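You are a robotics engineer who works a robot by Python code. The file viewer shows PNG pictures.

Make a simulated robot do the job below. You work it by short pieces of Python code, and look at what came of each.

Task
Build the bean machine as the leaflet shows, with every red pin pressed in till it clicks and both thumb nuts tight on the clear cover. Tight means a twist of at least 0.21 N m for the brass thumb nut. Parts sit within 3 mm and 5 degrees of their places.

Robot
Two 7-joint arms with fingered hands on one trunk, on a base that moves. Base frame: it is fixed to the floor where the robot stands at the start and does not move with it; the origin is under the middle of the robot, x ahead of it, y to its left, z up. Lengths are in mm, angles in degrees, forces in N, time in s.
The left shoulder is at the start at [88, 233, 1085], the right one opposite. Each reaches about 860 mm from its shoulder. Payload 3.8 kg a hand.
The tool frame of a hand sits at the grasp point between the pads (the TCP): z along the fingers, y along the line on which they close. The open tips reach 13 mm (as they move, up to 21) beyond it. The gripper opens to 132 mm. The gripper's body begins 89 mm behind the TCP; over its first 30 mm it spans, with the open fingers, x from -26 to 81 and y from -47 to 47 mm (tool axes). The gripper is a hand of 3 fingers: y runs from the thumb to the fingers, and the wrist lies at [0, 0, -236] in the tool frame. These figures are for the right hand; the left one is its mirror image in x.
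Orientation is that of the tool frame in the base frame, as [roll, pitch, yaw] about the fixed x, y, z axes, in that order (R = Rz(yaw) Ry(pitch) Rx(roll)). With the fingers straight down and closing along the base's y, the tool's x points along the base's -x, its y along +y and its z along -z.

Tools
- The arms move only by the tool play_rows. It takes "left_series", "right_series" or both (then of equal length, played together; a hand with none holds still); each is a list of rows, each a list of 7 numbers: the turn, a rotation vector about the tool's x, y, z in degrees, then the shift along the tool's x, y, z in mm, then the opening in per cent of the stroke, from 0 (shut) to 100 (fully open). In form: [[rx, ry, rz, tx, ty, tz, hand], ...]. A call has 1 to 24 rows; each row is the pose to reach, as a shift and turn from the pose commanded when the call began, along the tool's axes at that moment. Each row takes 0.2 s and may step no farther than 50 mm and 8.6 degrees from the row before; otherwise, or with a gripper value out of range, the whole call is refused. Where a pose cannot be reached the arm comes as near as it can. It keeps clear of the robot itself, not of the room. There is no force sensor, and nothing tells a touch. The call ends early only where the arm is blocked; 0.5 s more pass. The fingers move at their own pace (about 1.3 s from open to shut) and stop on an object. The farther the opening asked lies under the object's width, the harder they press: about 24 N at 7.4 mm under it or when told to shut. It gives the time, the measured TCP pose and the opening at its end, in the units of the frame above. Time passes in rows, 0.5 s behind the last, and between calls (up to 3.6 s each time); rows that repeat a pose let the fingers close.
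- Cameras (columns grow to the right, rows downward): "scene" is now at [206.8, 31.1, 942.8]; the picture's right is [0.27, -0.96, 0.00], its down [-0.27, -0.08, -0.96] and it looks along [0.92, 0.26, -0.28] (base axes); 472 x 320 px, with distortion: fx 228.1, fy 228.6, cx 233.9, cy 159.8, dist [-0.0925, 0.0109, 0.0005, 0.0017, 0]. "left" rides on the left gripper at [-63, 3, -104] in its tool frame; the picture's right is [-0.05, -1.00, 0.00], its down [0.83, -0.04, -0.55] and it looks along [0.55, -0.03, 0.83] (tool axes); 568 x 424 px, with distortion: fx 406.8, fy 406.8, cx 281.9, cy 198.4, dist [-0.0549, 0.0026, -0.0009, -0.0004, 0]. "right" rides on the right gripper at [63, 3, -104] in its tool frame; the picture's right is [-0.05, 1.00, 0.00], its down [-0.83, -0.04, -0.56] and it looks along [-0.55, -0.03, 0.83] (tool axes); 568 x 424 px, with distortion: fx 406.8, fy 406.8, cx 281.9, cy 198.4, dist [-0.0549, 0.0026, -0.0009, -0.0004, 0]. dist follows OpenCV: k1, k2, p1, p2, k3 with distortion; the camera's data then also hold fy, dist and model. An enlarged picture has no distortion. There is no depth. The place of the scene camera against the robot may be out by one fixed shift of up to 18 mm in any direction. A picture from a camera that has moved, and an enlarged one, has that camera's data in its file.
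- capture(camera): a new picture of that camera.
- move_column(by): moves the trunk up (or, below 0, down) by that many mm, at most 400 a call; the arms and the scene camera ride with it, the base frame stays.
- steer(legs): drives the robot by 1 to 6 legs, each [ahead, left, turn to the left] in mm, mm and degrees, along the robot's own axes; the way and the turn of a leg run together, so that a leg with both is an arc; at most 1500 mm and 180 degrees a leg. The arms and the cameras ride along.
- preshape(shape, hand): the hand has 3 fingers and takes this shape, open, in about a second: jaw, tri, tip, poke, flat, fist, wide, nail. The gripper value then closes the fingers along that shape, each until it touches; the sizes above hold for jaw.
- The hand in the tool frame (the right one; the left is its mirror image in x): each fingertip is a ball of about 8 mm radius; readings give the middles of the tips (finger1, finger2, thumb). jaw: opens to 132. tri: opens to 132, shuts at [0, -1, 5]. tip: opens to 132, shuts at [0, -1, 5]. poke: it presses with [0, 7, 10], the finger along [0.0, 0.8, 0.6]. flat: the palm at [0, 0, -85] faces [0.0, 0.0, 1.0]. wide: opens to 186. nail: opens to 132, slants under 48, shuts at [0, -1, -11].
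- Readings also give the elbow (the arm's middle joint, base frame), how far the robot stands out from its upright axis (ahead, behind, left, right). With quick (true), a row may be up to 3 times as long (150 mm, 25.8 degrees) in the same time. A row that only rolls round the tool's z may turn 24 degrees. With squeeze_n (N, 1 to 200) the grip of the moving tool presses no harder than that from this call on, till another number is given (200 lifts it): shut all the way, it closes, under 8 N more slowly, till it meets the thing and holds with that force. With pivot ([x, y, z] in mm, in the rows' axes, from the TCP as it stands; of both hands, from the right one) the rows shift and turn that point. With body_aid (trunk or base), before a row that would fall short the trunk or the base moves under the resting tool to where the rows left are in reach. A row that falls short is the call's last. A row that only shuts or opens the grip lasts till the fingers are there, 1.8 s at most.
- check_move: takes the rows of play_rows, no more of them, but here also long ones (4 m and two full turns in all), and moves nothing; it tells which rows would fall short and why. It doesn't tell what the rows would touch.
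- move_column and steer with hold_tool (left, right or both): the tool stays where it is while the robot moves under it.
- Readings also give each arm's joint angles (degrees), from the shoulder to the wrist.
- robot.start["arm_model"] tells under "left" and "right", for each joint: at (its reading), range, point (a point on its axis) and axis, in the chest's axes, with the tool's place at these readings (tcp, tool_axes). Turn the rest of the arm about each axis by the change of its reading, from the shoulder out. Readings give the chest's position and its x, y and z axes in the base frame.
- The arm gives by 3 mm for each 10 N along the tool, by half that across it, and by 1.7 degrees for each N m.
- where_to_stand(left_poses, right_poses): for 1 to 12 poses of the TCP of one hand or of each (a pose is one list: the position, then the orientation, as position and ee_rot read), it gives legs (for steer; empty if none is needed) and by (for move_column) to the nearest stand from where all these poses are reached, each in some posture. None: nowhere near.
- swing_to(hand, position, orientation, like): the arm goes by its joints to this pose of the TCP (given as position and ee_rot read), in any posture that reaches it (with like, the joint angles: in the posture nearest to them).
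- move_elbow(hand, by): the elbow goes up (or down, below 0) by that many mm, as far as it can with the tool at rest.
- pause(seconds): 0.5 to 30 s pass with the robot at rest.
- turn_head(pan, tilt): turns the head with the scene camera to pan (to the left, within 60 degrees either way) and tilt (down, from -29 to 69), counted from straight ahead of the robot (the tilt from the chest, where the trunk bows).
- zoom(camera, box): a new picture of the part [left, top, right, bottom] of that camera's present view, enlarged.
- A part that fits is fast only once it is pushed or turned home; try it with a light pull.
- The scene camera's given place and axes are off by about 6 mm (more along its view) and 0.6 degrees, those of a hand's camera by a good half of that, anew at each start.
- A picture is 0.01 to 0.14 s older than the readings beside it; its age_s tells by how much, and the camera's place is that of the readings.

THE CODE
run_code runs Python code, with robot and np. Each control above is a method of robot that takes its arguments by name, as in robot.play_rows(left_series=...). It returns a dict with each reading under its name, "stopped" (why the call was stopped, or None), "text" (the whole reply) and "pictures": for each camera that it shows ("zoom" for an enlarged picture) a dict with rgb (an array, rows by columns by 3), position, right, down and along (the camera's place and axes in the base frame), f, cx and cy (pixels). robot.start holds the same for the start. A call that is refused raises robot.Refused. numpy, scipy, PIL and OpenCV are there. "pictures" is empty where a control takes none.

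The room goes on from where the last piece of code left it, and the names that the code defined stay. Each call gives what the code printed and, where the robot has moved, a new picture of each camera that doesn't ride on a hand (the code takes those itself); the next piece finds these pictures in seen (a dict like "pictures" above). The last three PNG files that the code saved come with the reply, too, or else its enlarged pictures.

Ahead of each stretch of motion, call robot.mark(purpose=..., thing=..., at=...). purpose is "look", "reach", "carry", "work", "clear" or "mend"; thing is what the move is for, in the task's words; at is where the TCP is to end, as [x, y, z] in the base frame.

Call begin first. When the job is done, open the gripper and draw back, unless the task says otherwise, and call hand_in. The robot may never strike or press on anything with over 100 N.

Request:
begin()

```text
The code runs in /workdir/runs/start0.
t: 0.0
left_position: [378.5, 312.0, 1097.8]
left_ee_rot: [180.0, 0.0, 180.0]
left_grip_width: 131.7
left_shape: jaw
left_fingertips: [[-11.6, 73.9, 5.3], [11.6, 74.4, 4.5], [-0.1, -75.3, 4.5]]
left_joint angles: [124.8, 96.8, -56.5, 113.3, -57.3, 115.2, -34.9]
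left_elbow: [208.0, 513.2, 1192.9]
right_position: [302.0, -36.4, 1103.8]
right_ee_rot: [-179.9, 0.0, -180.0]
right_grip_width: 131.6
right_shape: jaw
right_fingertips: [[11.8, 74.3, 4.9], [-11.5, 74.6, 5.0], [-0.4, -74.9, 4.5]]
right_joint angles: [130.9, 43.6, -43.6, 114.4, 125.1, -113.8, 22.9]
right_elbow: [382.6, -288.8, 1206.4]
trunk travel left (down, up): [-375.0, 107.0]
robot x, y, heading: [-0.7, 2.9, 0.1]
stands out: [465.0, 280.0, 582.0, 359.0]
chest position: [41.7, -0.3, 1074.6]
chest axes: [[0.8929, 0.0, -0.4503], [0.0, 1.0, 0.0], [0.4503, 0.0, 0.8929]]
head pan, tilt: [15.5, 16.5]
at 0 s; pictures: scene
```

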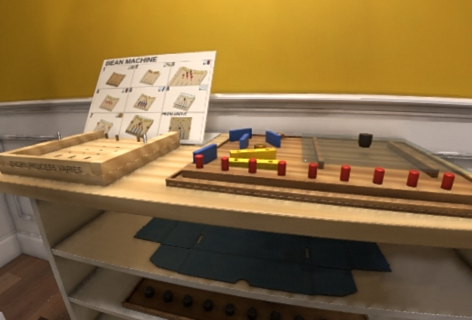

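```python
print(robot.start.keys())
import json
for k,v in robot.start.items():
    if k!='pictures': print(k, v if k!='text' else '')
p=robot.start['pictures']['scene']
print({k:v for k,v in p.items() if k!='rgb'})
z=robot.zoom(camera='scene',box=[80,45,225,150])
z=robot.zoom(camera='scene',box=[0,110,190,210])
z=robot.zoom(camera='scene',box=[160,110,330,210])
print({k:v for k,v in z['pictures']['zoom'].items() if k!='rgb'}, z['pictures']['zoom']['rgb'].shape)
```

```text
dict_keys(['stopped', 'text', 't', 'left_position', 'left_ee_rot', 'left_grip_width', 'left_shape', 'left_fingertips', 'left_joint angles', 'left_elbow', 'right_position', 'right_ee_rot', 'right_grip_width', 'right_shape', 'right_fingertips', 'right_joint angles', 'right_elbow', 'trunk travel left (down, up)', 'robot x, y, heading', 'stands out', 'chest position', 'chest axes', 'head pan, tilt', 'pictures', 'arm_model'])
stopped None
text 
t 0.0
left_position [378.5, 312.0, 1097.8]
left_ee_rot [180.0, 0.0, 180.0]
left_grip_width 131.7
left_shape jaw
left_fingertips [[-11.6, 73.9, 5.3], [11.6, 74.4, 4.5], [-0.1, -75.3, 4.5]]
left_joint angles [124.8, 96.8, -56.5, 113.3, -57.3, 115.2, -34.9]
left_elbow [208.0, 513.2, 1192.9]
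right_position [302.0, -36.4, 1103.8]
right_ee_rot [-179.9, 0.0, -180.0]
right_grip_width 131.6
right_shape jaw
right_fingertips [[11.8, 74.3, 4.9], [-11.5, 74.6, 5.0], [-0.4, -74.9, 4.5]]
right_joint angles [130.9, 43.6, -43.6, 114.4, 125.1, -113.8, 22.9]
right_elbow [382.6, -288.8, 1206.4]
trunk travel left (down, up) [-375.0, 107.0]
robot x, y, heading [-0.7, 2.9, 0.1]
stands out [465.0, 280.0, 582.0, 359.0]
chest position [41.7, -0.3, 1074.6]
chest axes [[0.8929, 0.0, -0.4503], [0.0, 1.0, 0.0], [0.4503, 0.0, 0.8929]]
head pan, tilt [15.5, 16.5]
arm_model {'left': {'at': [124.82, 96.77, -56.55, 113.3, -57.3, 115.16, -34.87], 'range': [[-66.0, 170.0], [-23.0, 147.0], [-147.0, 147.0], [2.0, 144.0], [-164.0, 164.0], [-115.0, 115.0], [-172.0, 172.0]], 'point': [[20.0, 173.9, 0.0], [36.7, 233.4, 30.6], [51.1, 321.4, 68.3], [95.2, 514.2, 180.8], [129.3, 463.4, 259.6], [184.1, 313.2, 383.7], [208.9, 313.2, 334.6]], 'axis': [[0.0, -0.9553, -0.2955], [-0.571, -0.2426, 0.7843], [-0.1485, -0.9091, -0.3893], [0.9215, 0.0157, -0.3881], [-0.2709, 0.742, -0.6132], [0.7321, 0.5724, 0.3693], [-0.4506, 0.0004, 0.8927]], 'slides': [False, False, False, False, False, False, False], 'tcp': [290.6, 313.1, 172.7], 'tool_axes': [[-0.8927, -0.0009, -0.4506], [-0.0006, 1.0, -0.0007], [0.4506, -0.0004, -0.8927]]}, 'right': {'at': [130.91, 43.63, -43.57, 114.36, 125.12, -113.82, 22.92], 'range': [[-66.0, 170.0], [-23.0, 147.0], [-147.0, 147.0], [2.0, 144.0], [-164.0, 164.0], [-115.0, 115.0], [-172.0, 172.0]], 'point': [[20.0, -173.9, 0.0], [35.4, -232.9, 32.2], [100.9, -257.3, 99.2], [246.4, -290.3, 271.0], [214.1, -206.9, 315.2], [112.9, -36.4, 355.7], [137.6, -36.4, 306.6]], 'axis': [[0.0, -0.9553, 0.2955], [0.6548, -0.2233, -0.722], [0.6767, -0.2522, 0.6917], [-0.6952, -0.5283, 0.4875], [-0.5001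, 0.8426, 0.2001], [0.8223, 0.3896, 0.4147], [0.4503, 0.0, -0.8929]], 'slides': [False, False, False, False, False, False, False], 'tcp': [219.3, -36.4, 144.7], 'tool_axes': [[-0.8929, -0.0001, -0.4503], [-0.0001, 1.0, 0.0], [0.4503, 0.0, -0.8929]]}}
{'position': array([206.8,  31.1, 942.8]), 'right': array([ 0.2677, -0.9635,  0.    ]), 'down': array([-0.2734, -0.076 , -0.9589]), 'along': array([ 0.9239,  0.2567, -0.2837]), 'f': 228.1, 'cx': 233.9, 'cy': 159.8, 'fy': 228.6, 'dist': array([-0.0925,  0.0109,  0.0005,  0.0017,  0.    ]), 'model': 'radial', 'age_s': 0.033}
{'position': array([206.8,  31.1, 942.8]), 'right': array([ 0.2677, -0.9635,  0.    ]), 'down': array([-0.2734, -0.076 , -0.9589]), 'along': array([ 0.9239,  0.2567, -0.2837]), 'f': 622.1, 'cx': 204.9, 'cy': 159.0, 'age_s': 0.033} (319, 472, 3)
at 0 s; pictures: 002_zoom.png, 003_zoom.png, 004_zoom.png
```

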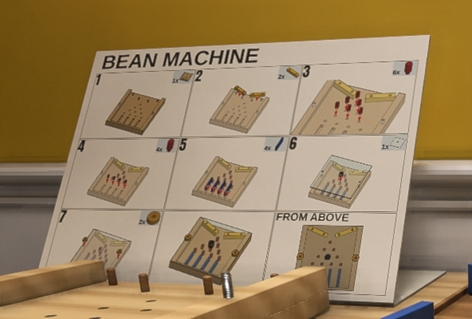

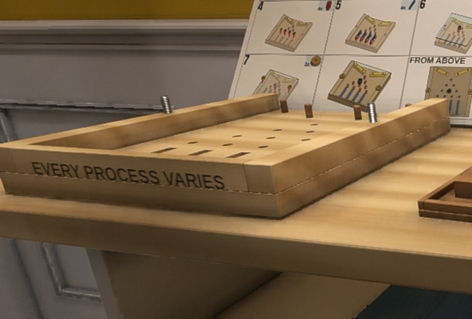

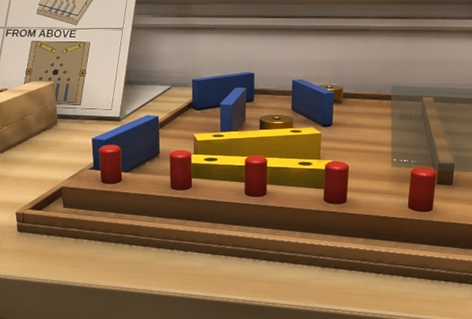

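```python
from PIL import Image
import cv2, os
def save(pic,name,scale=1):
    im=Image.fromarray(pic['rgb'])
    if scale!=1: im=im.resize((int(im.width*scale),int(im.height*scale)),Image.LANCZOS)
    im.save(name)
L0=robot.capture(camera='left')['pictures']['left']
R0=robot.capture(camera='right')['pictures']['right']
print({k:v for k,v in L0.items() if k!='rgb'})
print({k:v for k,v in R0.items() if k!='rgb'})
save(L0,'L0.png',2);save(R0,'R0.png',2)
save(robot.start['pictures']['scene'],'S0.png',2.5)
print(os.getcwd())
```

```text
{'position': array([ 440.8,  318.5, 1200.8]), 'right': array([ 5.430e-02, -9.985e-01,  5.000e-04]), 'down': array([-0.8306, -0.0449,  0.5549]), 'along': array([-0.5542, -0.0305, -0.8319]), 'f': 406.8, 'cx': 281.9, 'cy': 198.4, 'fy': 406.8, 'dist': array([-0.0549,  0.0026, -0.0009, -0.0004,  0.    ]), 'model': 'radial', 'age_s': 0.039}
{'position': array([ 239.5,  -34.2, 1207.3]), 'right': array([ 0.0519,  0.9987, -0.0012]), 'down': array([ 0.8307, -0.0425,  0.555 ]), 'along': array([ 0.5542, -0.0298, -0.8318]), 'f': 406.8, 'cx': 281.9, 'cy': 198.4, 'fy': 406.8, 'dist': array([-0.0549,  0.0026, -0.0009, -0.0004,  0.    ]), 'model': 'radial', 'age_s': 0.028}
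/workdir/runs/start0
at 0 s; pictures: L0.png, R0.png, S0.png
```

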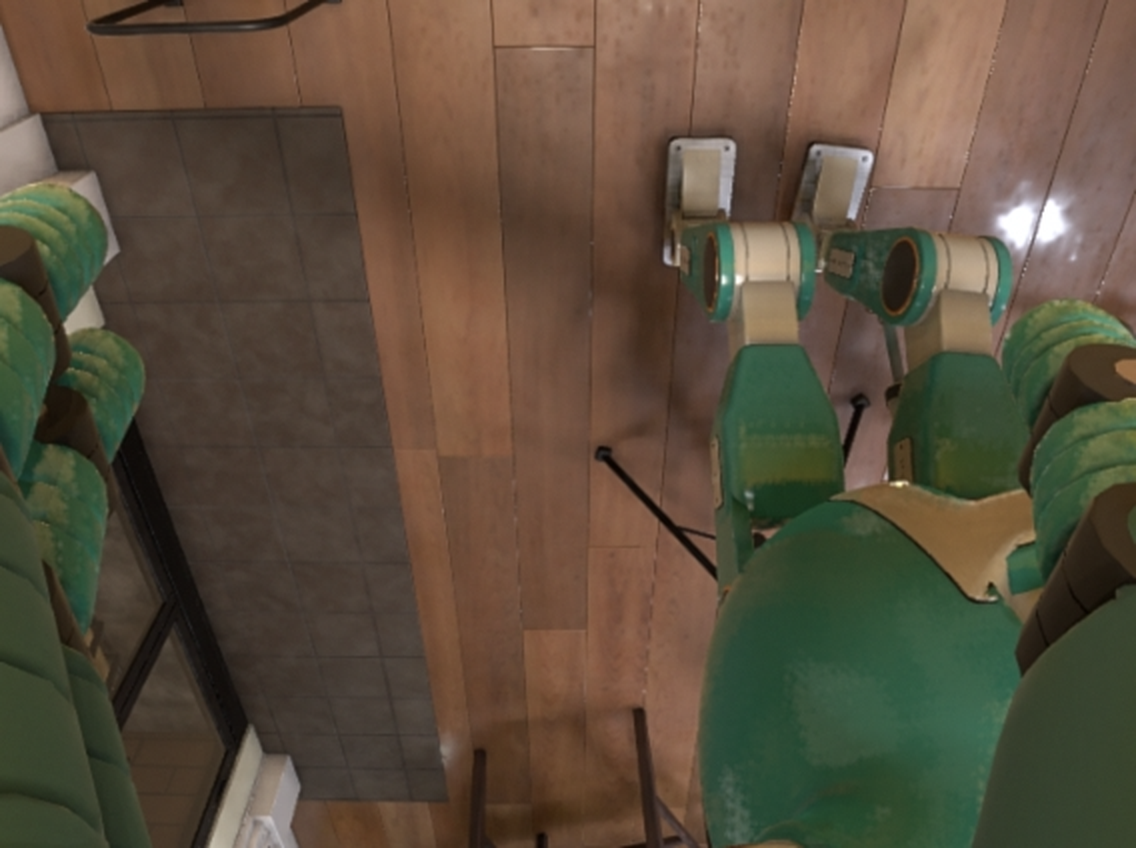

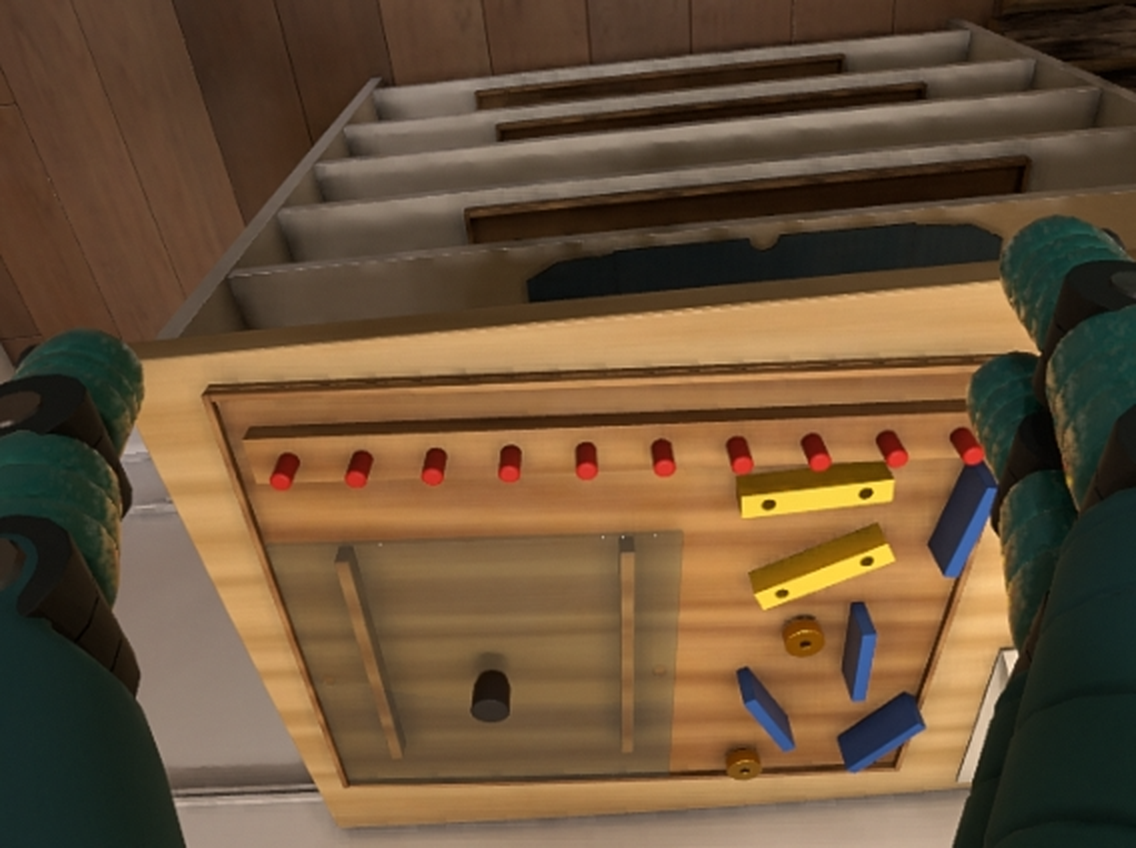

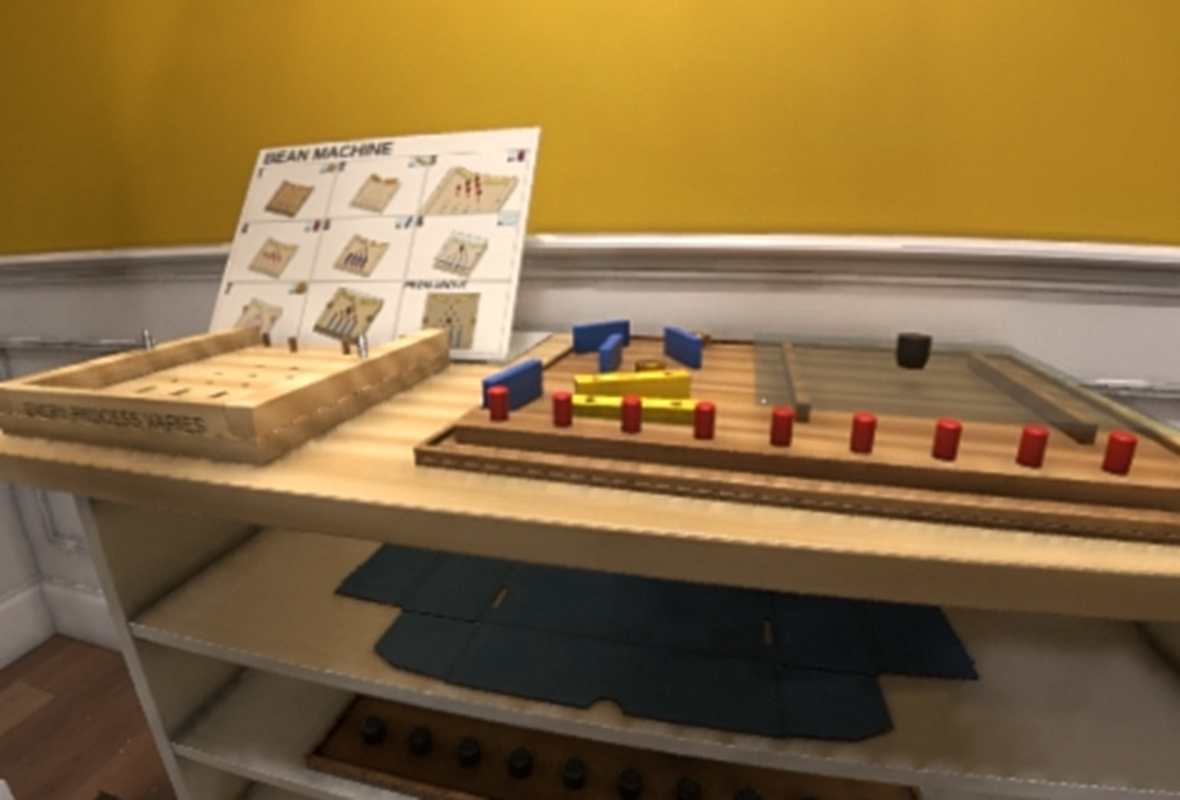

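```python
def zs(cam,box,name=None,scale=2):
    z=robot.zoom(camera=cam,box=box)['pictures']['zoom']
    if name: save(z,name,scale)
    return z
z1=zs('scene',[92,55,162,105],'z1.png',2.3)
z2=zs('scene',[145,52,220,103],'z2.png',2.3)
z3=zs('scene',[135,97,210,148],'z3.png',2.3)
```

```text
at 0 s; pictures: z1.png, z2.png, z3.png
```

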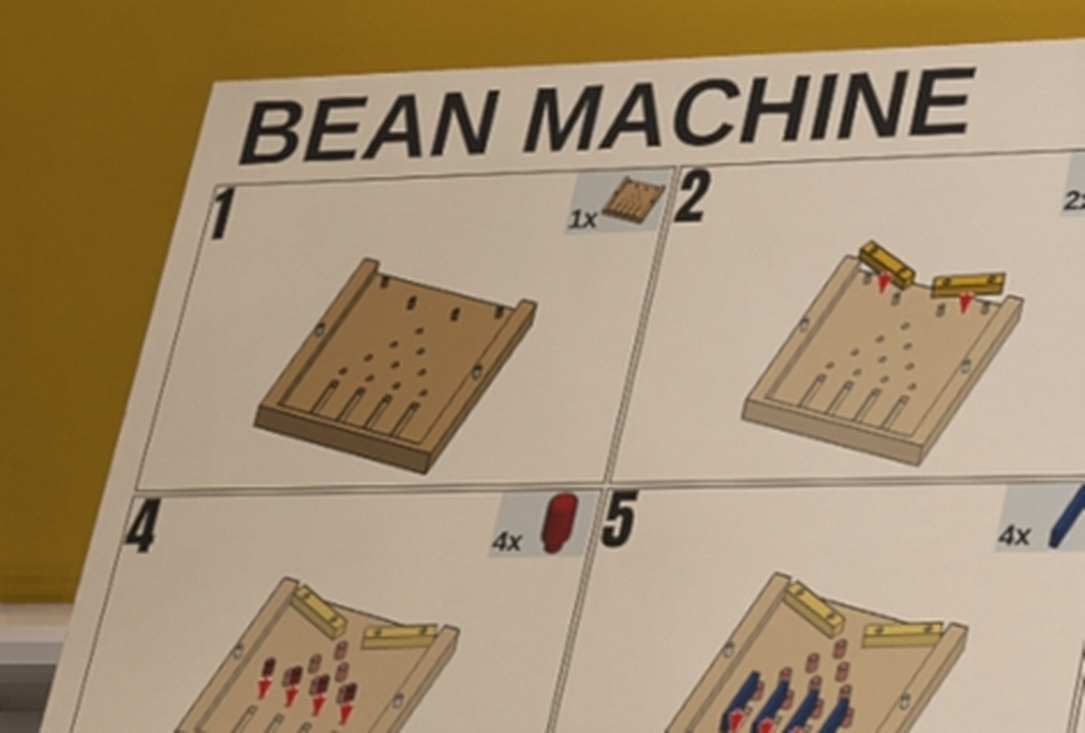

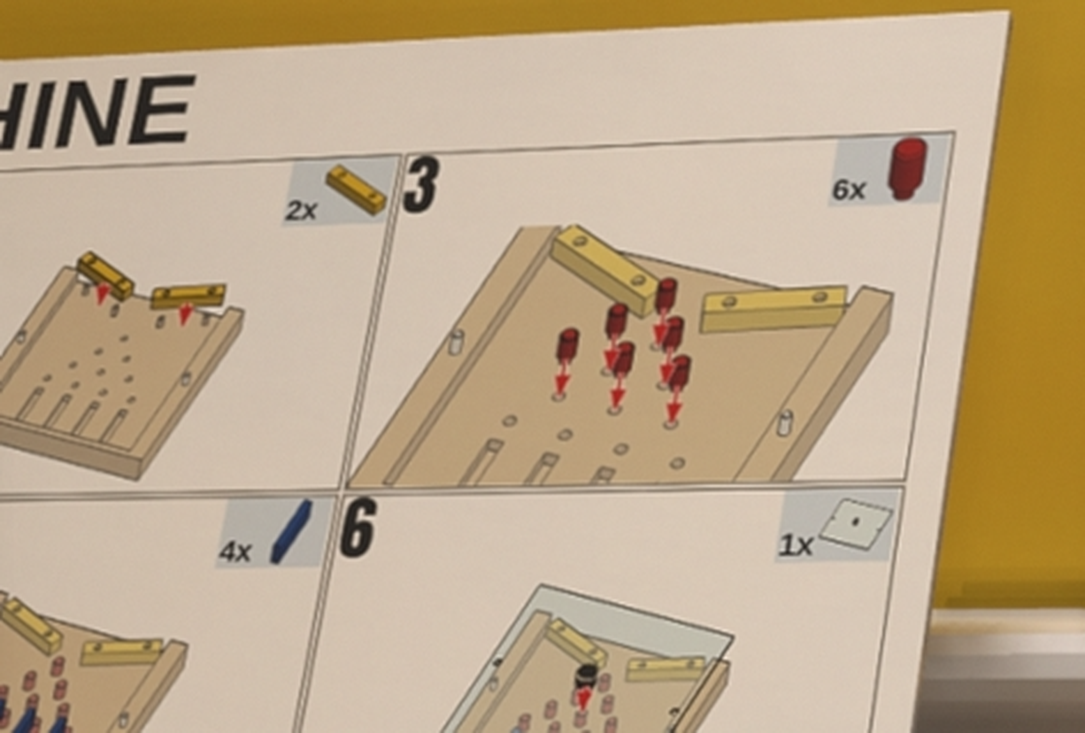

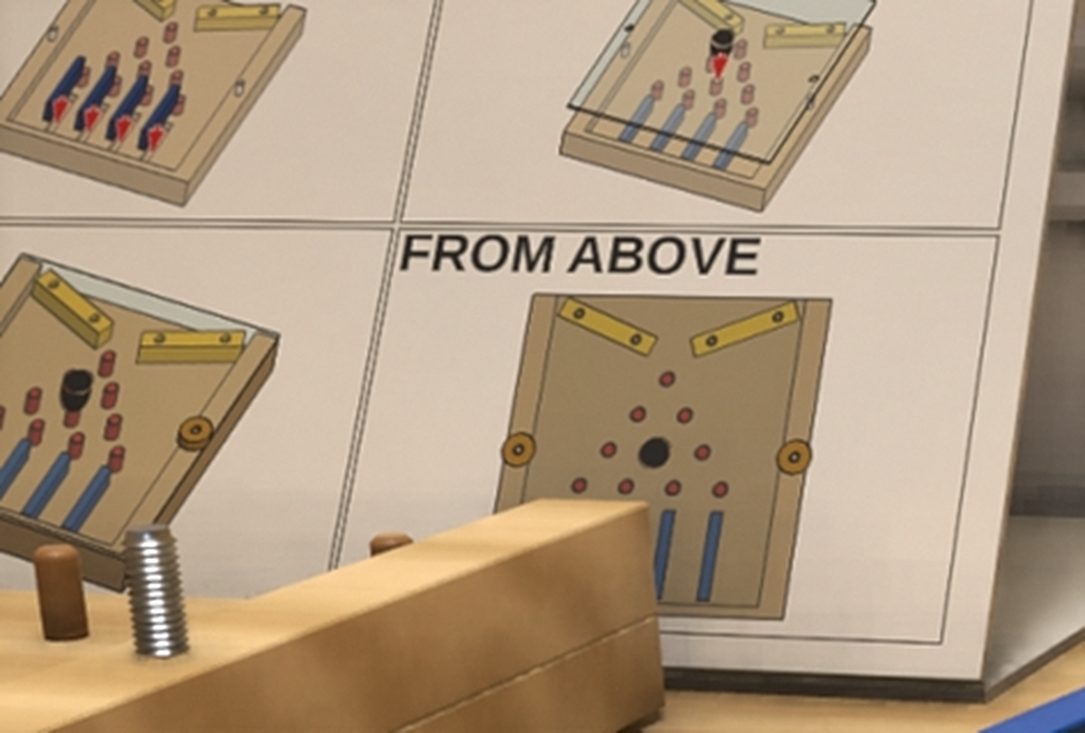

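```python
z4=zs('scene',[82,85,162,140],'z4.png',2.3)
z5=zs('right',[340,215,510,400],'z5.png',2)
z6=zs('right',[120,250,360,400],'z6.png',2)
```

```text
at 0 s; pictures: z4.png, z5.png, z6.png
```

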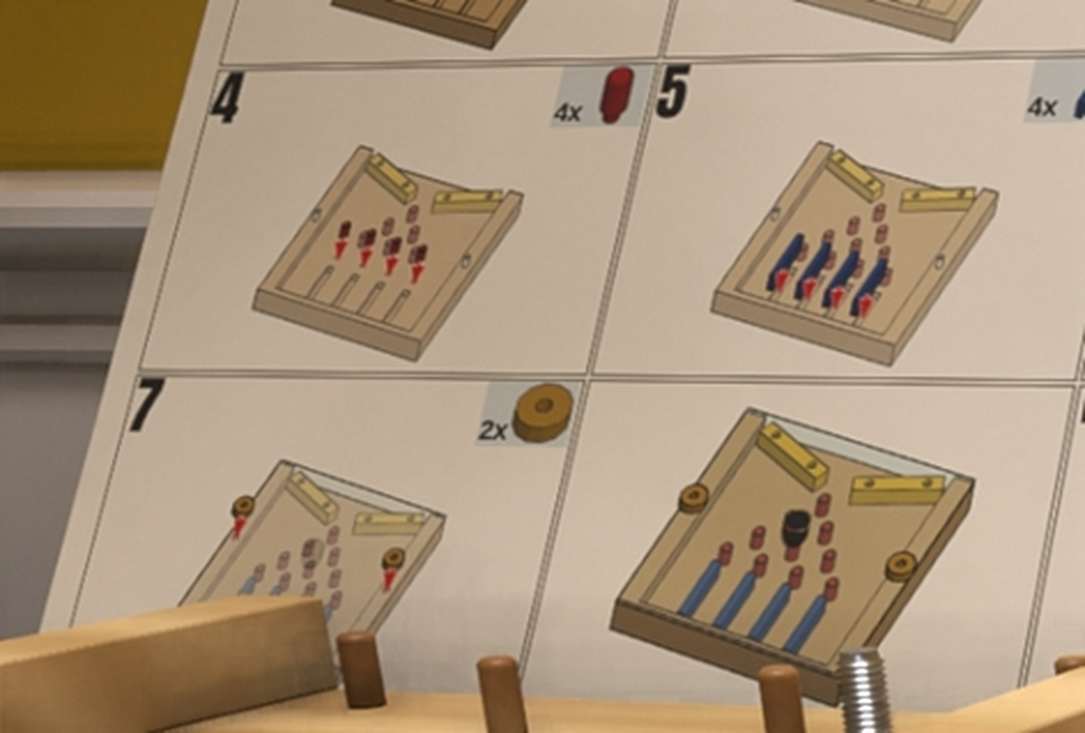

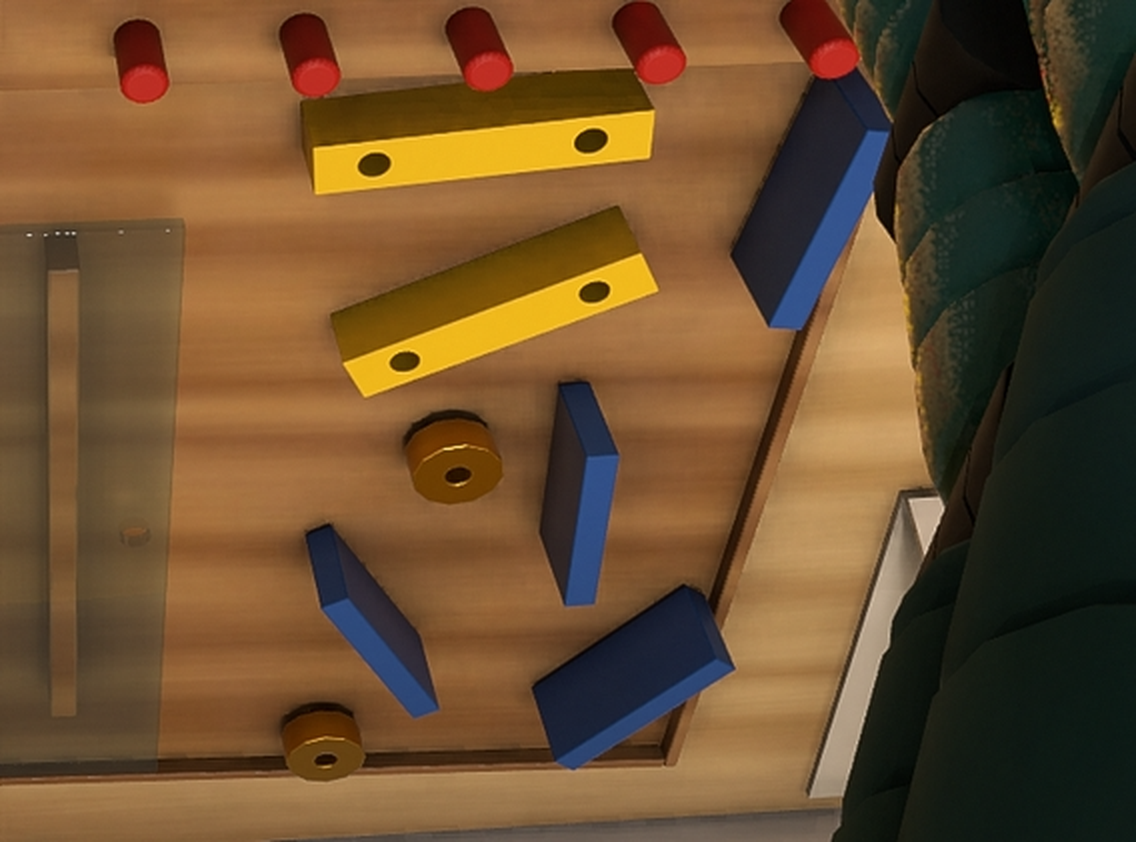

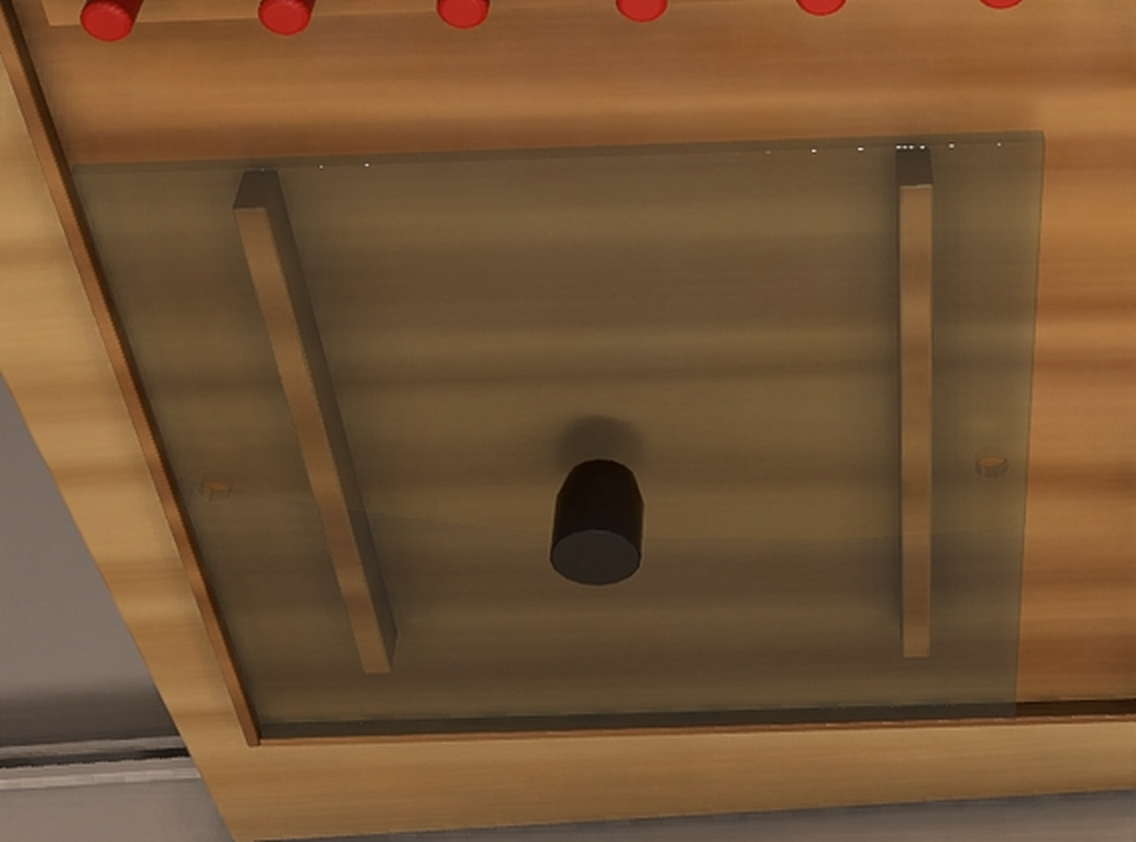

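```python
from scipy.spatial.transform import Rotation as Rot
from scipy.optimize import least_squares
np.set_printoptions(precision=2,suppress=True,linewidth=150)
def camR(p):
    R=np.array([p['right'],p['down'],p['along']],float).T
    U,_,Vt=np.linalg.svd(R); return U@Vt
def Kmat(p): return np.array([[p['f'],0,p['cx']],[0,p.get('fy',p['f']),p['cy']],[0,0,1.]])
def ray(p,uv):
    d=p.get('dist',None)
    if d is None: d=np.zeros(5)
    n=cv2.undistortPointsIter(np.array([[uv]],float),Kmat(p),np.array(d,float),None,None,(cv2.TERM_CRITERIA_COUNT|cv2.TERM_CRITERIA_EPS,50,1e-9))[0,0]
    v=camR(p)@np.array([n[0],n[1],1.]); return np.array(p['position'],float), v/np.linalg.norm(v)
def proj(p,X):
    X=np.atleast_2d(np.array(X,float))
    Xc=(X-p['position'])@camR(p)
    d=p.get('dist',None)
    if d is None: d=np.zeros(5)
    uv,_=cv2.projectPoints(Xc,np.zeros(3),np.zeros(3),Kmat(p),np.array(d,float))
    return uv[:,0,:]
def onz(p,uv,z):
    o,v=ray(p,uv); return o+v*(z-o[2])/v[2]
def tri(*obs):
    A=np.zeros((3,3));b=np.zeros(3);rs=[]
    for p,uv in obs:
        o,v=ray(p,uv);M=np.eye(3)-np.outer(v,v);A+=M;b+=M@o;rs.append((o,v))
    X=np.linalg.solve(A,b)
    return X,[round(float(np.linalg.norm(np.cross(X-o,v))),2) for o,v in rs]
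S0=robot.start['pictures']['scene']
sp=[(498,389),(562,394),(631,399),(705,404),(783,409),(864,415),(948,422),(1034,428),(1123,435)]
rp=[(972,455),(896,457),(820,461),(742,465),(664,467),(586,469),(509,472),(433,475),(356,478),(281,480)]
for a,b in zip(sp,rp):
    print(tri((S0,np.array(a)/2.5-0.3),(R0,np.array(b)/2-0.25)))
print('tray corner',tri((S0,np.array((570,348))/2.5),(R0,np.array((897,768))/2)))
print('knob',tri((S0,np.array((914,335))/2.5),(R0,np.array((490,710))/2)))
zb=zs('scene',[0,120,100,190],'zb1.png',2.3)
zb2=zs('scene',[85,120,185,190],'zb2.png',2.3)
zb3=zs('scene',[185,120,295,190],'zb3.png',2.3)
```

```text
(array([531.62, 181.07, 846.17]), [1.23, 1.23])
(array([530.12, 137.16, 846.56]), [1.11, 1.11])
(array([530.3 ,  93.82, 846.75]), [1.19, 1.19])
(array([530.36,  49.82, 847.14]), [0.99, 0.99])
(array([528.59,   5.93, 848.19]), [0.68, 0.68])
(array([527.63, -37.55, 848.49]), [0.2, 0.2])
(array([527.93, -81.05, 848.11]), [0.1, 0.1])
(array([ 527.6 , -124.26,  848.59]), [0.07, 0.07])
(array([ 527.61, -168.66,  848.61]), [0.14, 0.14])
tray corner (array([948.82, 247.93, 785.99]), [10.25, 10.25])
knob (array([ 727.11, -111.81,  862.75]), [0.66, 0.66])
at 0 s; pictures: zb1.png, zb2.png, zb3.png
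```

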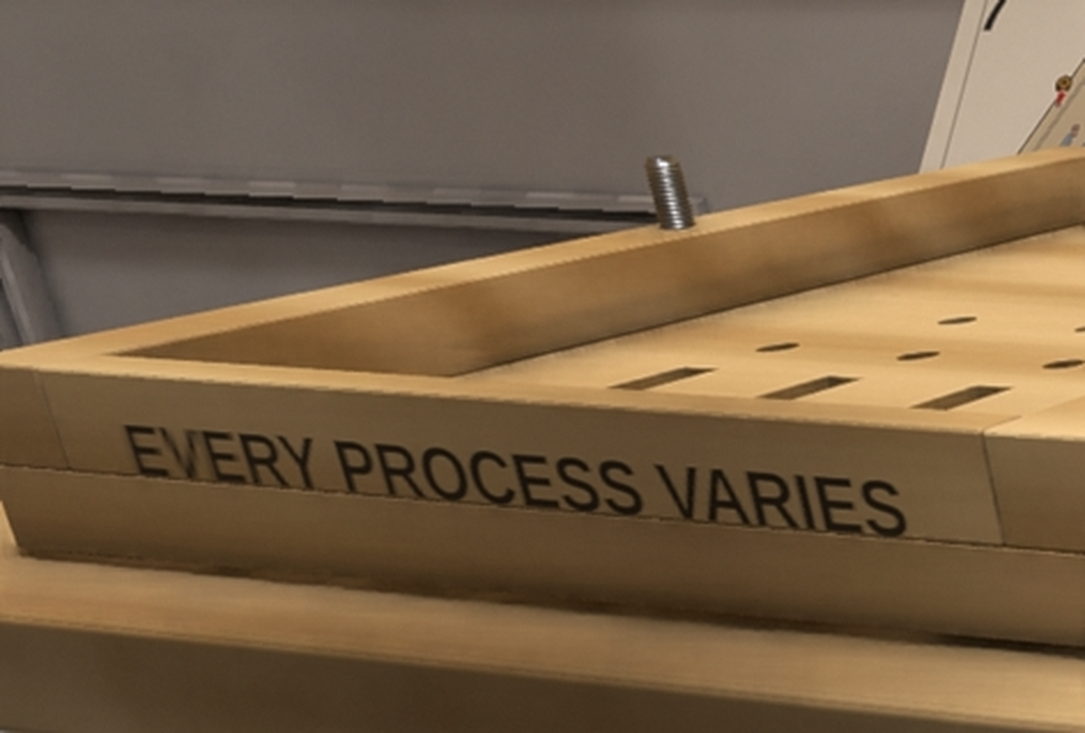

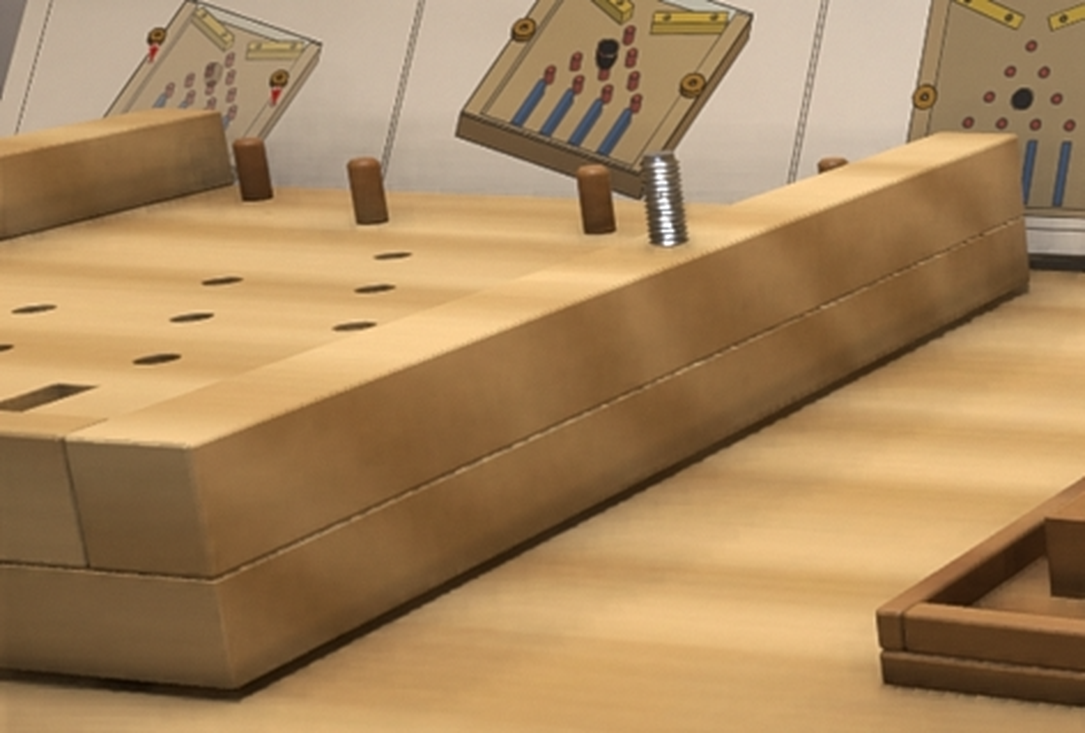

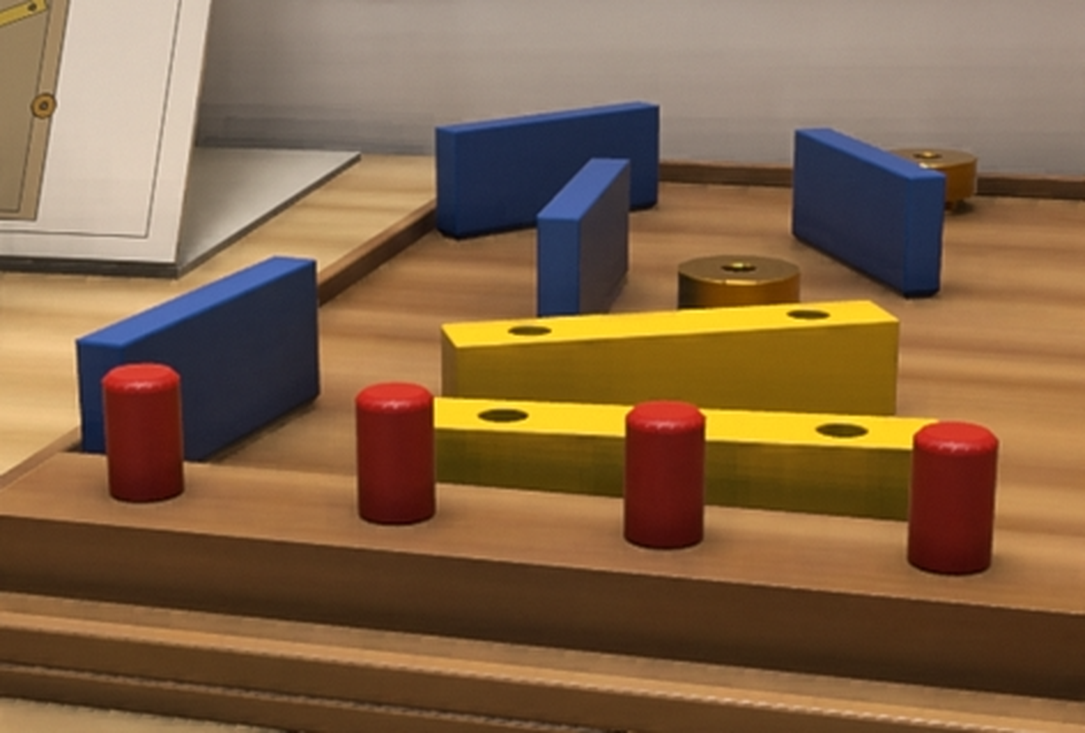

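```python
def zp(uv,s): return (np.array(uv,float)+0.5)/s-0.5
# pairs: right zoom z5 (scale2) & scene zoom zb3 (2.3)
pairs={'g1 hole L':((590,141),(503,415)),'g1 hole R':((374,164),(842,431)),'g2 hole L':((594,292),(529,330)),'g2 hole R':((404,361),(808,314)),
'nut1':((457,474),(738,267)),'nut2':((325,759),(927,155)),
'pin1':((835,55),(142,371)),'pin2':((662,62),(394,390)),'pin3':((488,69),(665,410)),'pin4':((315,76),(956,430)),
'dA near':((879,131),(96,340)),'dA far':((785,328),(296,258)),'dB near':((602,456),(559,218)),'dB far':((579,604),(610,159)),
'dC near':((333,607),(927,176)),'dC far':((427,713),(812,129)),'tray far corner':((678,766),(480,150))}
for k,(a,b) in pairs.items():
    print(k,tri((z5,zp(a,2)),(zb3,zp(b,2.3))))
for z in (798,803,808):
    print(z,'board FR bottom',onz(zb2,zp((240,692),2.3),z),'BR bottom',onz(zb2,zp((1028,285),2.3),z),'FL',onz(zb,zp((20,553),2.3),z),'tray FL',onz(zb2,zp((885,685),2.3),z))
for z in (835,840,845):
    print(z,'FR top',onz(zb2,zp((192,447),2.3),z),'BR top',onz(zb2,zp((1016,134),2.3),z),'studR',onz(zb2,zp((668,243),2.3),z),'studL',onz(zb,zp((676,227),2.3),z))
for uv in [(140,345),(1000,283),(345,828),(960,790)]:
    print('table',onz(R0,zp(uv,2),800))
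for uv in [(1043,132),(75,166),(1016,715),(991,463),(216,486)]:
    print('cover',onz(z6,zp(uv,2),830))
```

```text
g1 hole L (array([569.17, 129.79, 832.14]), [1.66, 1.66])
g1 hole R (array([573.85,  71.21, 832.65]), [1.65, 1.65])
g2 hole L (array([626.97, 139.81, 832.59]), [1.55, 1.55])
g2 hole R (array([652.35,  87.2 , 833.29]), [1.37, 1.37])
nut1 (array([710.11, 110.75, 829.11]), [1.18, 1.18])
nut2 (array([865.52,  80.14, 830.61]), [0.78, 0.78])
pin1 (array([531.15, 181.12, 846.44]), [1.94, 1.94])
pin2 (array([530.85, 137.56, 846.6 ]), [1.78, 1.78])
pin3 (array([530.54,  93.61, 846.81]), [1.54, 1.54])
pin4 (array([530.06,  49.6 , 847.29]), [1.35, 1.35])
dA near (array([560.61, 202.13, 842.57]), [0.9, 0.9])
dA far (array([633.91, 191.97, 842.81]), [1.84, 1.84])
dB near (array([686.26, 148.12, 843.37]), [1.52, 1.52])
dB far (array([757.86, 151.92, 844.37]), [1.25, 1.25])
dC near (array([755.48,  72.01, 844.28]), [1.01, 1.01])
dC far (array([815.29, 108.27, 845.02]), [1.36, 1.36])
tray far corner (array([895.49, 221.1 , 819.86]), [2.32, 2.32])
798 board FR bottom [473.77 325.18 798.  ] BR bottom [763.77 343.09 798.  ] FL [454.29 591.84 798.  ] tray FL [503.73 227.88 798.  ]
803 board FR bottom [464.55 315.02 803.  ] BR bottom [744.54 332.31 803.  ] FL [445.74 572.47 803.  ] tray FL [493.48 221.09 803.  ]
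808 board FR bottom [455.33 304.87 808.  ] BR bottom [725.3  321.54 808.  ] FL [437.2  553.11 808.  ] tray FL [483.22 214.29 808.  ]
835 FR top [483.31 336.52 835.  ] BR top [792.32 359.57 835.  ] studR [637.17 361.48 835.  ] studL [616.4 618.7 835. ]
840 FR top [470.48 322.36 840.  ] BR top [765.16 344.34 840.  ] studR [617.21 346.16 840.  ] studL [597.4  591.45 840.  ]
845 FR top [457.66 308.19 845.  ] BR top [738.01 329.1  845.  ] studR [597.25 330.84 845.  ] studL [578.4  564.19 845.  ]
table [ 461.53 -295.12  800.  ]
table [446.79 198.4  800.  ]
table [ 997.86 -285.25  800.  ]
table [966.25 294.34 800.  ]
cover [594.83  21.22 830.  ]
cover [ 593.98 -243.24  830.  ]
cover [871.7   19.74 830.  ]
cover [733.33   9.09 830.  ]
cover [ 732.32 -234.15  830.  ]
at 0 s; pictures: none, as the robot has not moved
```

```python
pts=[(528,-212,840),(528,181,840),(730,-112,860),(865,80,830),(850,170,840),(608,340,860),(590,580,860),(720,400,835),(712,530,835),(500,520,840),(500,380,840),(597,455,920)]
for yaw in (180,90,270,0):
    P=[list(p)+[180,0,yaw] for p in pts]
    for h in ('left','right'):
        try:
            r=robot.where_to_stand(**{h+'_poses':P})
            print(yaw,h,r['text'][:400])
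        except Exception as e: print(yaw,h,e)
```

```text
180 left legs: [[150.0, 0.0, 0.0], [0.0, 0.0, -15.0]]
by: -100.0
180 right legs: [[150.0, 300.0, 0.0], [0.0, 0.0, 30.0]]
by: -200.0
90 left legs: [[150.0, 0.0, 0.0], [0.0, 0.0, -15.0]]
by: -100.0
90 right legs: [[150.0, 150.0, 0.0], [0.0, 0.0, 60.0]]
by: -200.0
270 left legs: [[150.0, 0.0, 0.0], [0.0, 0.0, -15.0]]
by: -100.0
270 right legs: [[150.0, 150.0, 0.0], [0.0, 0.0, 60.0]]
by: -200.0
0 left legs: [[150.0, 0.0, 0.0], [0.0, 0.0, -15.0]]
by: -100.0
0 right legs: [[150.0, 300.0, 0.0], [0.0, 0.0, 30.0]]
by: -200.0
at 0 s; pictures: scene
```

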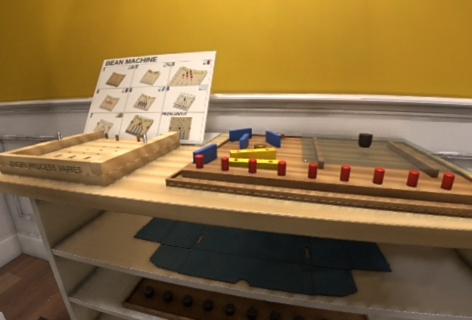

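```python
for n,uv in [('toe L',(700,140)),('toe R',(840,146)),('mat corner',(342,108)),('mat far',(45,115)),('wall1',(120,250)),('wall2',(250,730)),('wall3',(300,790)),('mat back',(445,798)),('leg',(603,455)),('leg2',(860,402)),('chair',(90,30)),('chair2',(330,5)),('wall0',(40,115)),('wall00',(0,10)),('leg3',(480,752)),('leg4',(640,712))]:
    print(n,onz(L0,zp(uv,2),0))
for n,uv,z in [('knee L',(760,222),450),('knee R',(950,232),450)]:
    print(n,onz(L0,zp(uv,2),z))
for uv in [(30,655),(55,635),(130,680)]:
    print(onz(S0,zp(uv,2.5),0))
print(onz(R0,zp((378,80),2),0),onz(R0,zp((955,22),2),0))
za=zs('scene',[0,140,240,320],'za.png',2)
```

```text
toe L [106.58  99.46   0.  ]
toe R [ 110.83 -110.28    0.  ]
mat corner [125.44 622.61  -0.  ]
mat far [  98.68 1066.18    0.  ]
wall1 [-113.77 1003.23    0.  ]
wall2 [-1401.57  1005.13     0.  ]
wall3 [-1668.75   916.29     0.  ]
mat back [-1678.42   525.71     0.  ]
leg [-484.28  195.4     0.  ]
leg2 [-340.78 -256.31    0.  ]
chair [219.6  968.33  -0.  ]
chair2 [263.46 627.12   0.  ]
wall0 [  98.45 1073.85    0.  ]
wall00 [ 242.87 1091.07    0.  ]
leg3 [-1454.62   429.55     0.  ]
leg4 [-1264.84    41.37     0.  ]
knee L [156.   111.57 450.  ]
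knee R [157.53 -79.85 450.  ]
[ 810.27 1609.11    0.  ]
[ 884.86 1629.01    0.  ]
[ 847.52 1285.73    0.  ]
[ 486.63 -314.77    0.  ] [446.06 497.52   0.  ]
at 0 s; pictures: za.png
```

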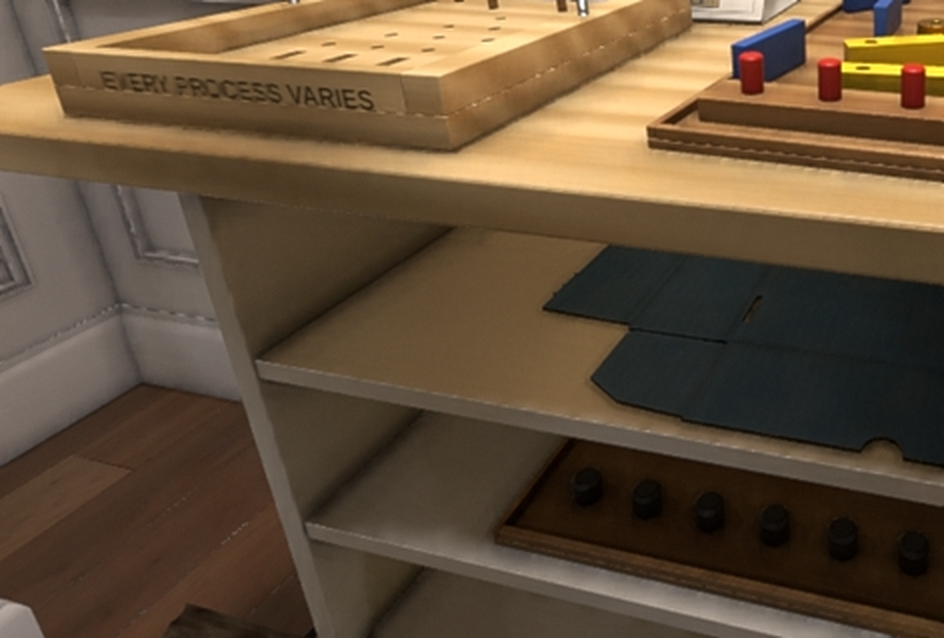

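```python
AM=robot.start['arm_model']
def fk_chest(h,q):
    m=AM[h]; T=np.eye(4); pts=[]
    for i in range(7):
        a=np.array(m['axis'][i]);a=a/np.linalg.norm(a);p=np.array(m['point'][i])
        pts.append(T[:3,:3]@p+T[:3,3])
        R=Rot.from_rotvec(a*np.radians(q[i]-m['at'][i])).as_matrix()
        Ti=np.eye(4);Ti[:3,:3]=R;Ti[:3,3]=p-R@p
        T=T@Ti
    T0=np.eye(4);T0[:3,:3]=np.array(m['tool_axes']).T;T0[:3,3]=m['tcp']
    return T@T0,pts
def chestT(r):
    T=np.eye(4);T[:3,:3]=np.array(r['chest axes']).T;T[:3,3]=r['chest position'];return T
def mkT(p,rpy):
    T=np.eye(4);T[:3,:3]=Rot.from_euler('xyz',rpy,degrees=True).as_matrix();T[:3,3]=p;return T
C0=chestT(robot.start)
print(C0@fk_chest('right',AM['right']['at'])[0])
def ik(h,C,Tt,q0,w=0.02):
    rg=np.array(AM[h]['range']);q0=np.clip(q0,rg[:,0]+.1,rg[:,1]-.1)
    def f(q):
        T=C@fk_chest(h,q)[0]
        return np.r_[T[:3,3]-Tt[:3,3],np.degrees(Rot.from_matrix(T[:3,:3]@Tt[:3,:3].T).as_rotvec())*3,w*(q-q0)]
    s=least_squares(f,q0,bounds=(rg[:,0],rg[:,1]))
    return s.x,np.linalg.norm(s.fun[:6]),(C@np.r_[fk_chest(h,s.x)[1][3],1])[:3]
for base in [(110,320,30),(130,330,25),(100,290,35)]:
    B=mkT([base[0],base[1],0],[0,0,base[2]]);C=B@C0
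    print(base,'shoulder',(B@np.array([88,-233,1085,1]))[:3],'head',(B@np.array([207,0,943,1]))[:3],'lelbow',(B@np.array([208,513,1193,1]))[:3],'lhand',(B@np.array([378,312,1098,1]))[:3])
    for p in pts:
        q,e,el=ik('right',C,mkT(p,[180,0,180]),np.array(AM['right']['at']))
        print('  ',p,q.round(0),round(e,1),el.round(0))
```

```text
[[  -1.     -0.     -0.    302.67]
 [  -0.      1.      0.    -36.7 ]
 [  -0.      0.     -1.   1105.05]
 [   0.      0.      0.      1.  ]]
(110, 320, 30) shoulder [ 302.71  162.22 1085.  ] head [289.27 423.5  943.  ] lelbow [  33.63  868.27 1193.  ] lhand [ 281.36  779.2  1098.  ]
   (528, -212, 840) [  63.  147. -107.  104.  143.  -43. -119.] 0.1 [ 343.  -90. 1277.]
   (528, 181, 840) [ 20. 147. -17. 144. 117. -34. -20.] 3.7 [ 452.   25. 1317.]
   (730, -112, 860) [ 103.  124. -101.   82.  112.  -73.  -83.] 0.0 [ 441. -118. 1172.]
   (865, 80, 830) [ 86.  88. -65.  60.  99. -84. -67.] 0.0 [ 581.   -8. 1094.]
   (850, 170, 840) [ 90.  84. -65.  68.  95. -86. -53.] 0.0 [ 594.   16. 1092.]
   (608, 340, 860) [ 93.  79. -58. 122.  93. -91.   5.] 0.0 [ 605.   41. 1088.]
   (590, 580, 860) [111.  37. -70.  82.  89. -94.   8.] 0.0 [ 604.  282. 1079.]
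   (720, 400, 835) [ 98.  65. -65.  90.  89. -91. -13.] 0.0 [ 625.  116. 1069.]
   (712, 530, 835) [108.  43. -71.  67.  88. -90. -13.] 0.0 [ 616.  247. 1071.]
   (500, 520, 840) [105.  43. -67. 109.  87. -95.  28.] 0.0 [ 616.  245. 1055.]
   (500, 380, 840) [ 93.  65. -59. 134.  89. -95.  30.] 0.0 [ 623.  108. 1052.]
   (597, 455, 920) [ 107.   58.  -59.  106.   95. -101.   12.] 0.0 [ 627.  164. 1096.]
(130, 330, 25) shoulder [ 308.23  156.02 1085.  ] head [317.61 417.48 943.  ] lelbow [ 101.71  882.84 1193.  ] lhand [ 340.73  772.52 1098.  ]
   (528, -212, 840) [  73.  147. -105.  105.  130.  -48. -109.] 0.1 [ 314. -113. 1260.]
   (528, 181, 840) [ -8. 110.  31. 144.  97. -72.  -3.] 0.5 [ 485. -102. 1164.]
   (730, -112, 860) [100. 120. -95.  85. 112. -73. -82.] 0.0 [ 441. -127. 1172.]
   (865, 80, 830) [ 89.  84. -65.  62.  96. -85. -65.] 0.0 [ 583.  -19. 1088.]
   (850, 170, 840) [ 93.  79. -64.  70.  93. -88. -52.] 0.0 [ 599.    8. 1086.]
   (608, 340, 860) [ 94.  72. -58. 122.  92. -94.   7.] 0.0 [ 613.   42. 1076.]
   (590, 580, 860) [113.  32. -71.  81.  89. -93.   9.] 0.0 [ 607.  282. 1080.]
   (720, 400, 835) [100.  59. -66.  90.  88. -91. -12.] 0.0 [ 631.  115. 1066.]
   (712, 530, 835) [110.  38. -72.  67.  88. -90. -12.] 0.0 [ 620.  245. 1071.]
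   (500, 520, 840) [107.  37. -69. 108.  87. -94.  29.] 0.0 [ 619.  246. 1056.]
   (500, 380, 840) [ 96.  58. -61. 134.  88. -96.  31.] 0.0 [ 629.  112. 1045.]
   (597, 455, 920) [ 109.   52.  -60.  105.   95. -101.   13.] 0.0 [ 633.  164. 1096.]
(100, 290, 35) shoulder [ 305.73  149.61 1085.  ] head [269.56 408.73 943.  ] lelbow [ -23.86  829.53 1193.  ] lhand [ 230.68  762.39 1098.  ]
   (528, -212, 840) [  48.  147. -108.  107.  164.  -37. -133.] 1.1 [ 391.  -69. 1299.]
   (528, 181, 840) [ 21. 147. -19. 144. 118. -34. -17.] 5.2 [ 464.   23. 1318.]
   (730, -112, 860) [ 108.  129. -106.   85.  110.  -74.  -80.] 0.0 [ 441. -133. 1169.]
   (865, 80, 830) [ 84.  93. -67.  62. 103. -81. -65.] 0.0 [ 585.  -18. 1104.]
   (850, 170, 840) [ 88.  88. -65.  69.  98. -85. -52.] 0.0 [ 599.    9. 1099.]
   (608, 340, 860) [ 92.  82. -59. 121.  94. -90.   7.] 0.0 [ 613.   41. 1094.]
   (590, 580, 860) [111.  40. -69.  79.  89. -93.   8.] 0.0 [ 602.  282. 1079.]
   (720, 400, 835) [ 97.  68. -64.  89.  89. -90. -12.] 0.0 [ 629.  115. 1072.]
   (712, 530, 835) [107.  46. -71.  64.  88. -90. -13.] 0.0 [ 616.  247. 1071.]
   (500, 520, 840) [104.  45. -67. 106.  87. -94.  28.] 0.0 [ 615.  245. 1056.]
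   (500, 380, 840) [ 93.  67. -59. 133.  89. -94.  31.] 0.0 [ 628.  111. 1056.]
   (597, 455, 920) [ 106.   61.  -59.  104.   95. -101.   12.] 0.0 [ 630.  164. 1097.]
at 0 s; pictures: none, as the robot has not moved
```

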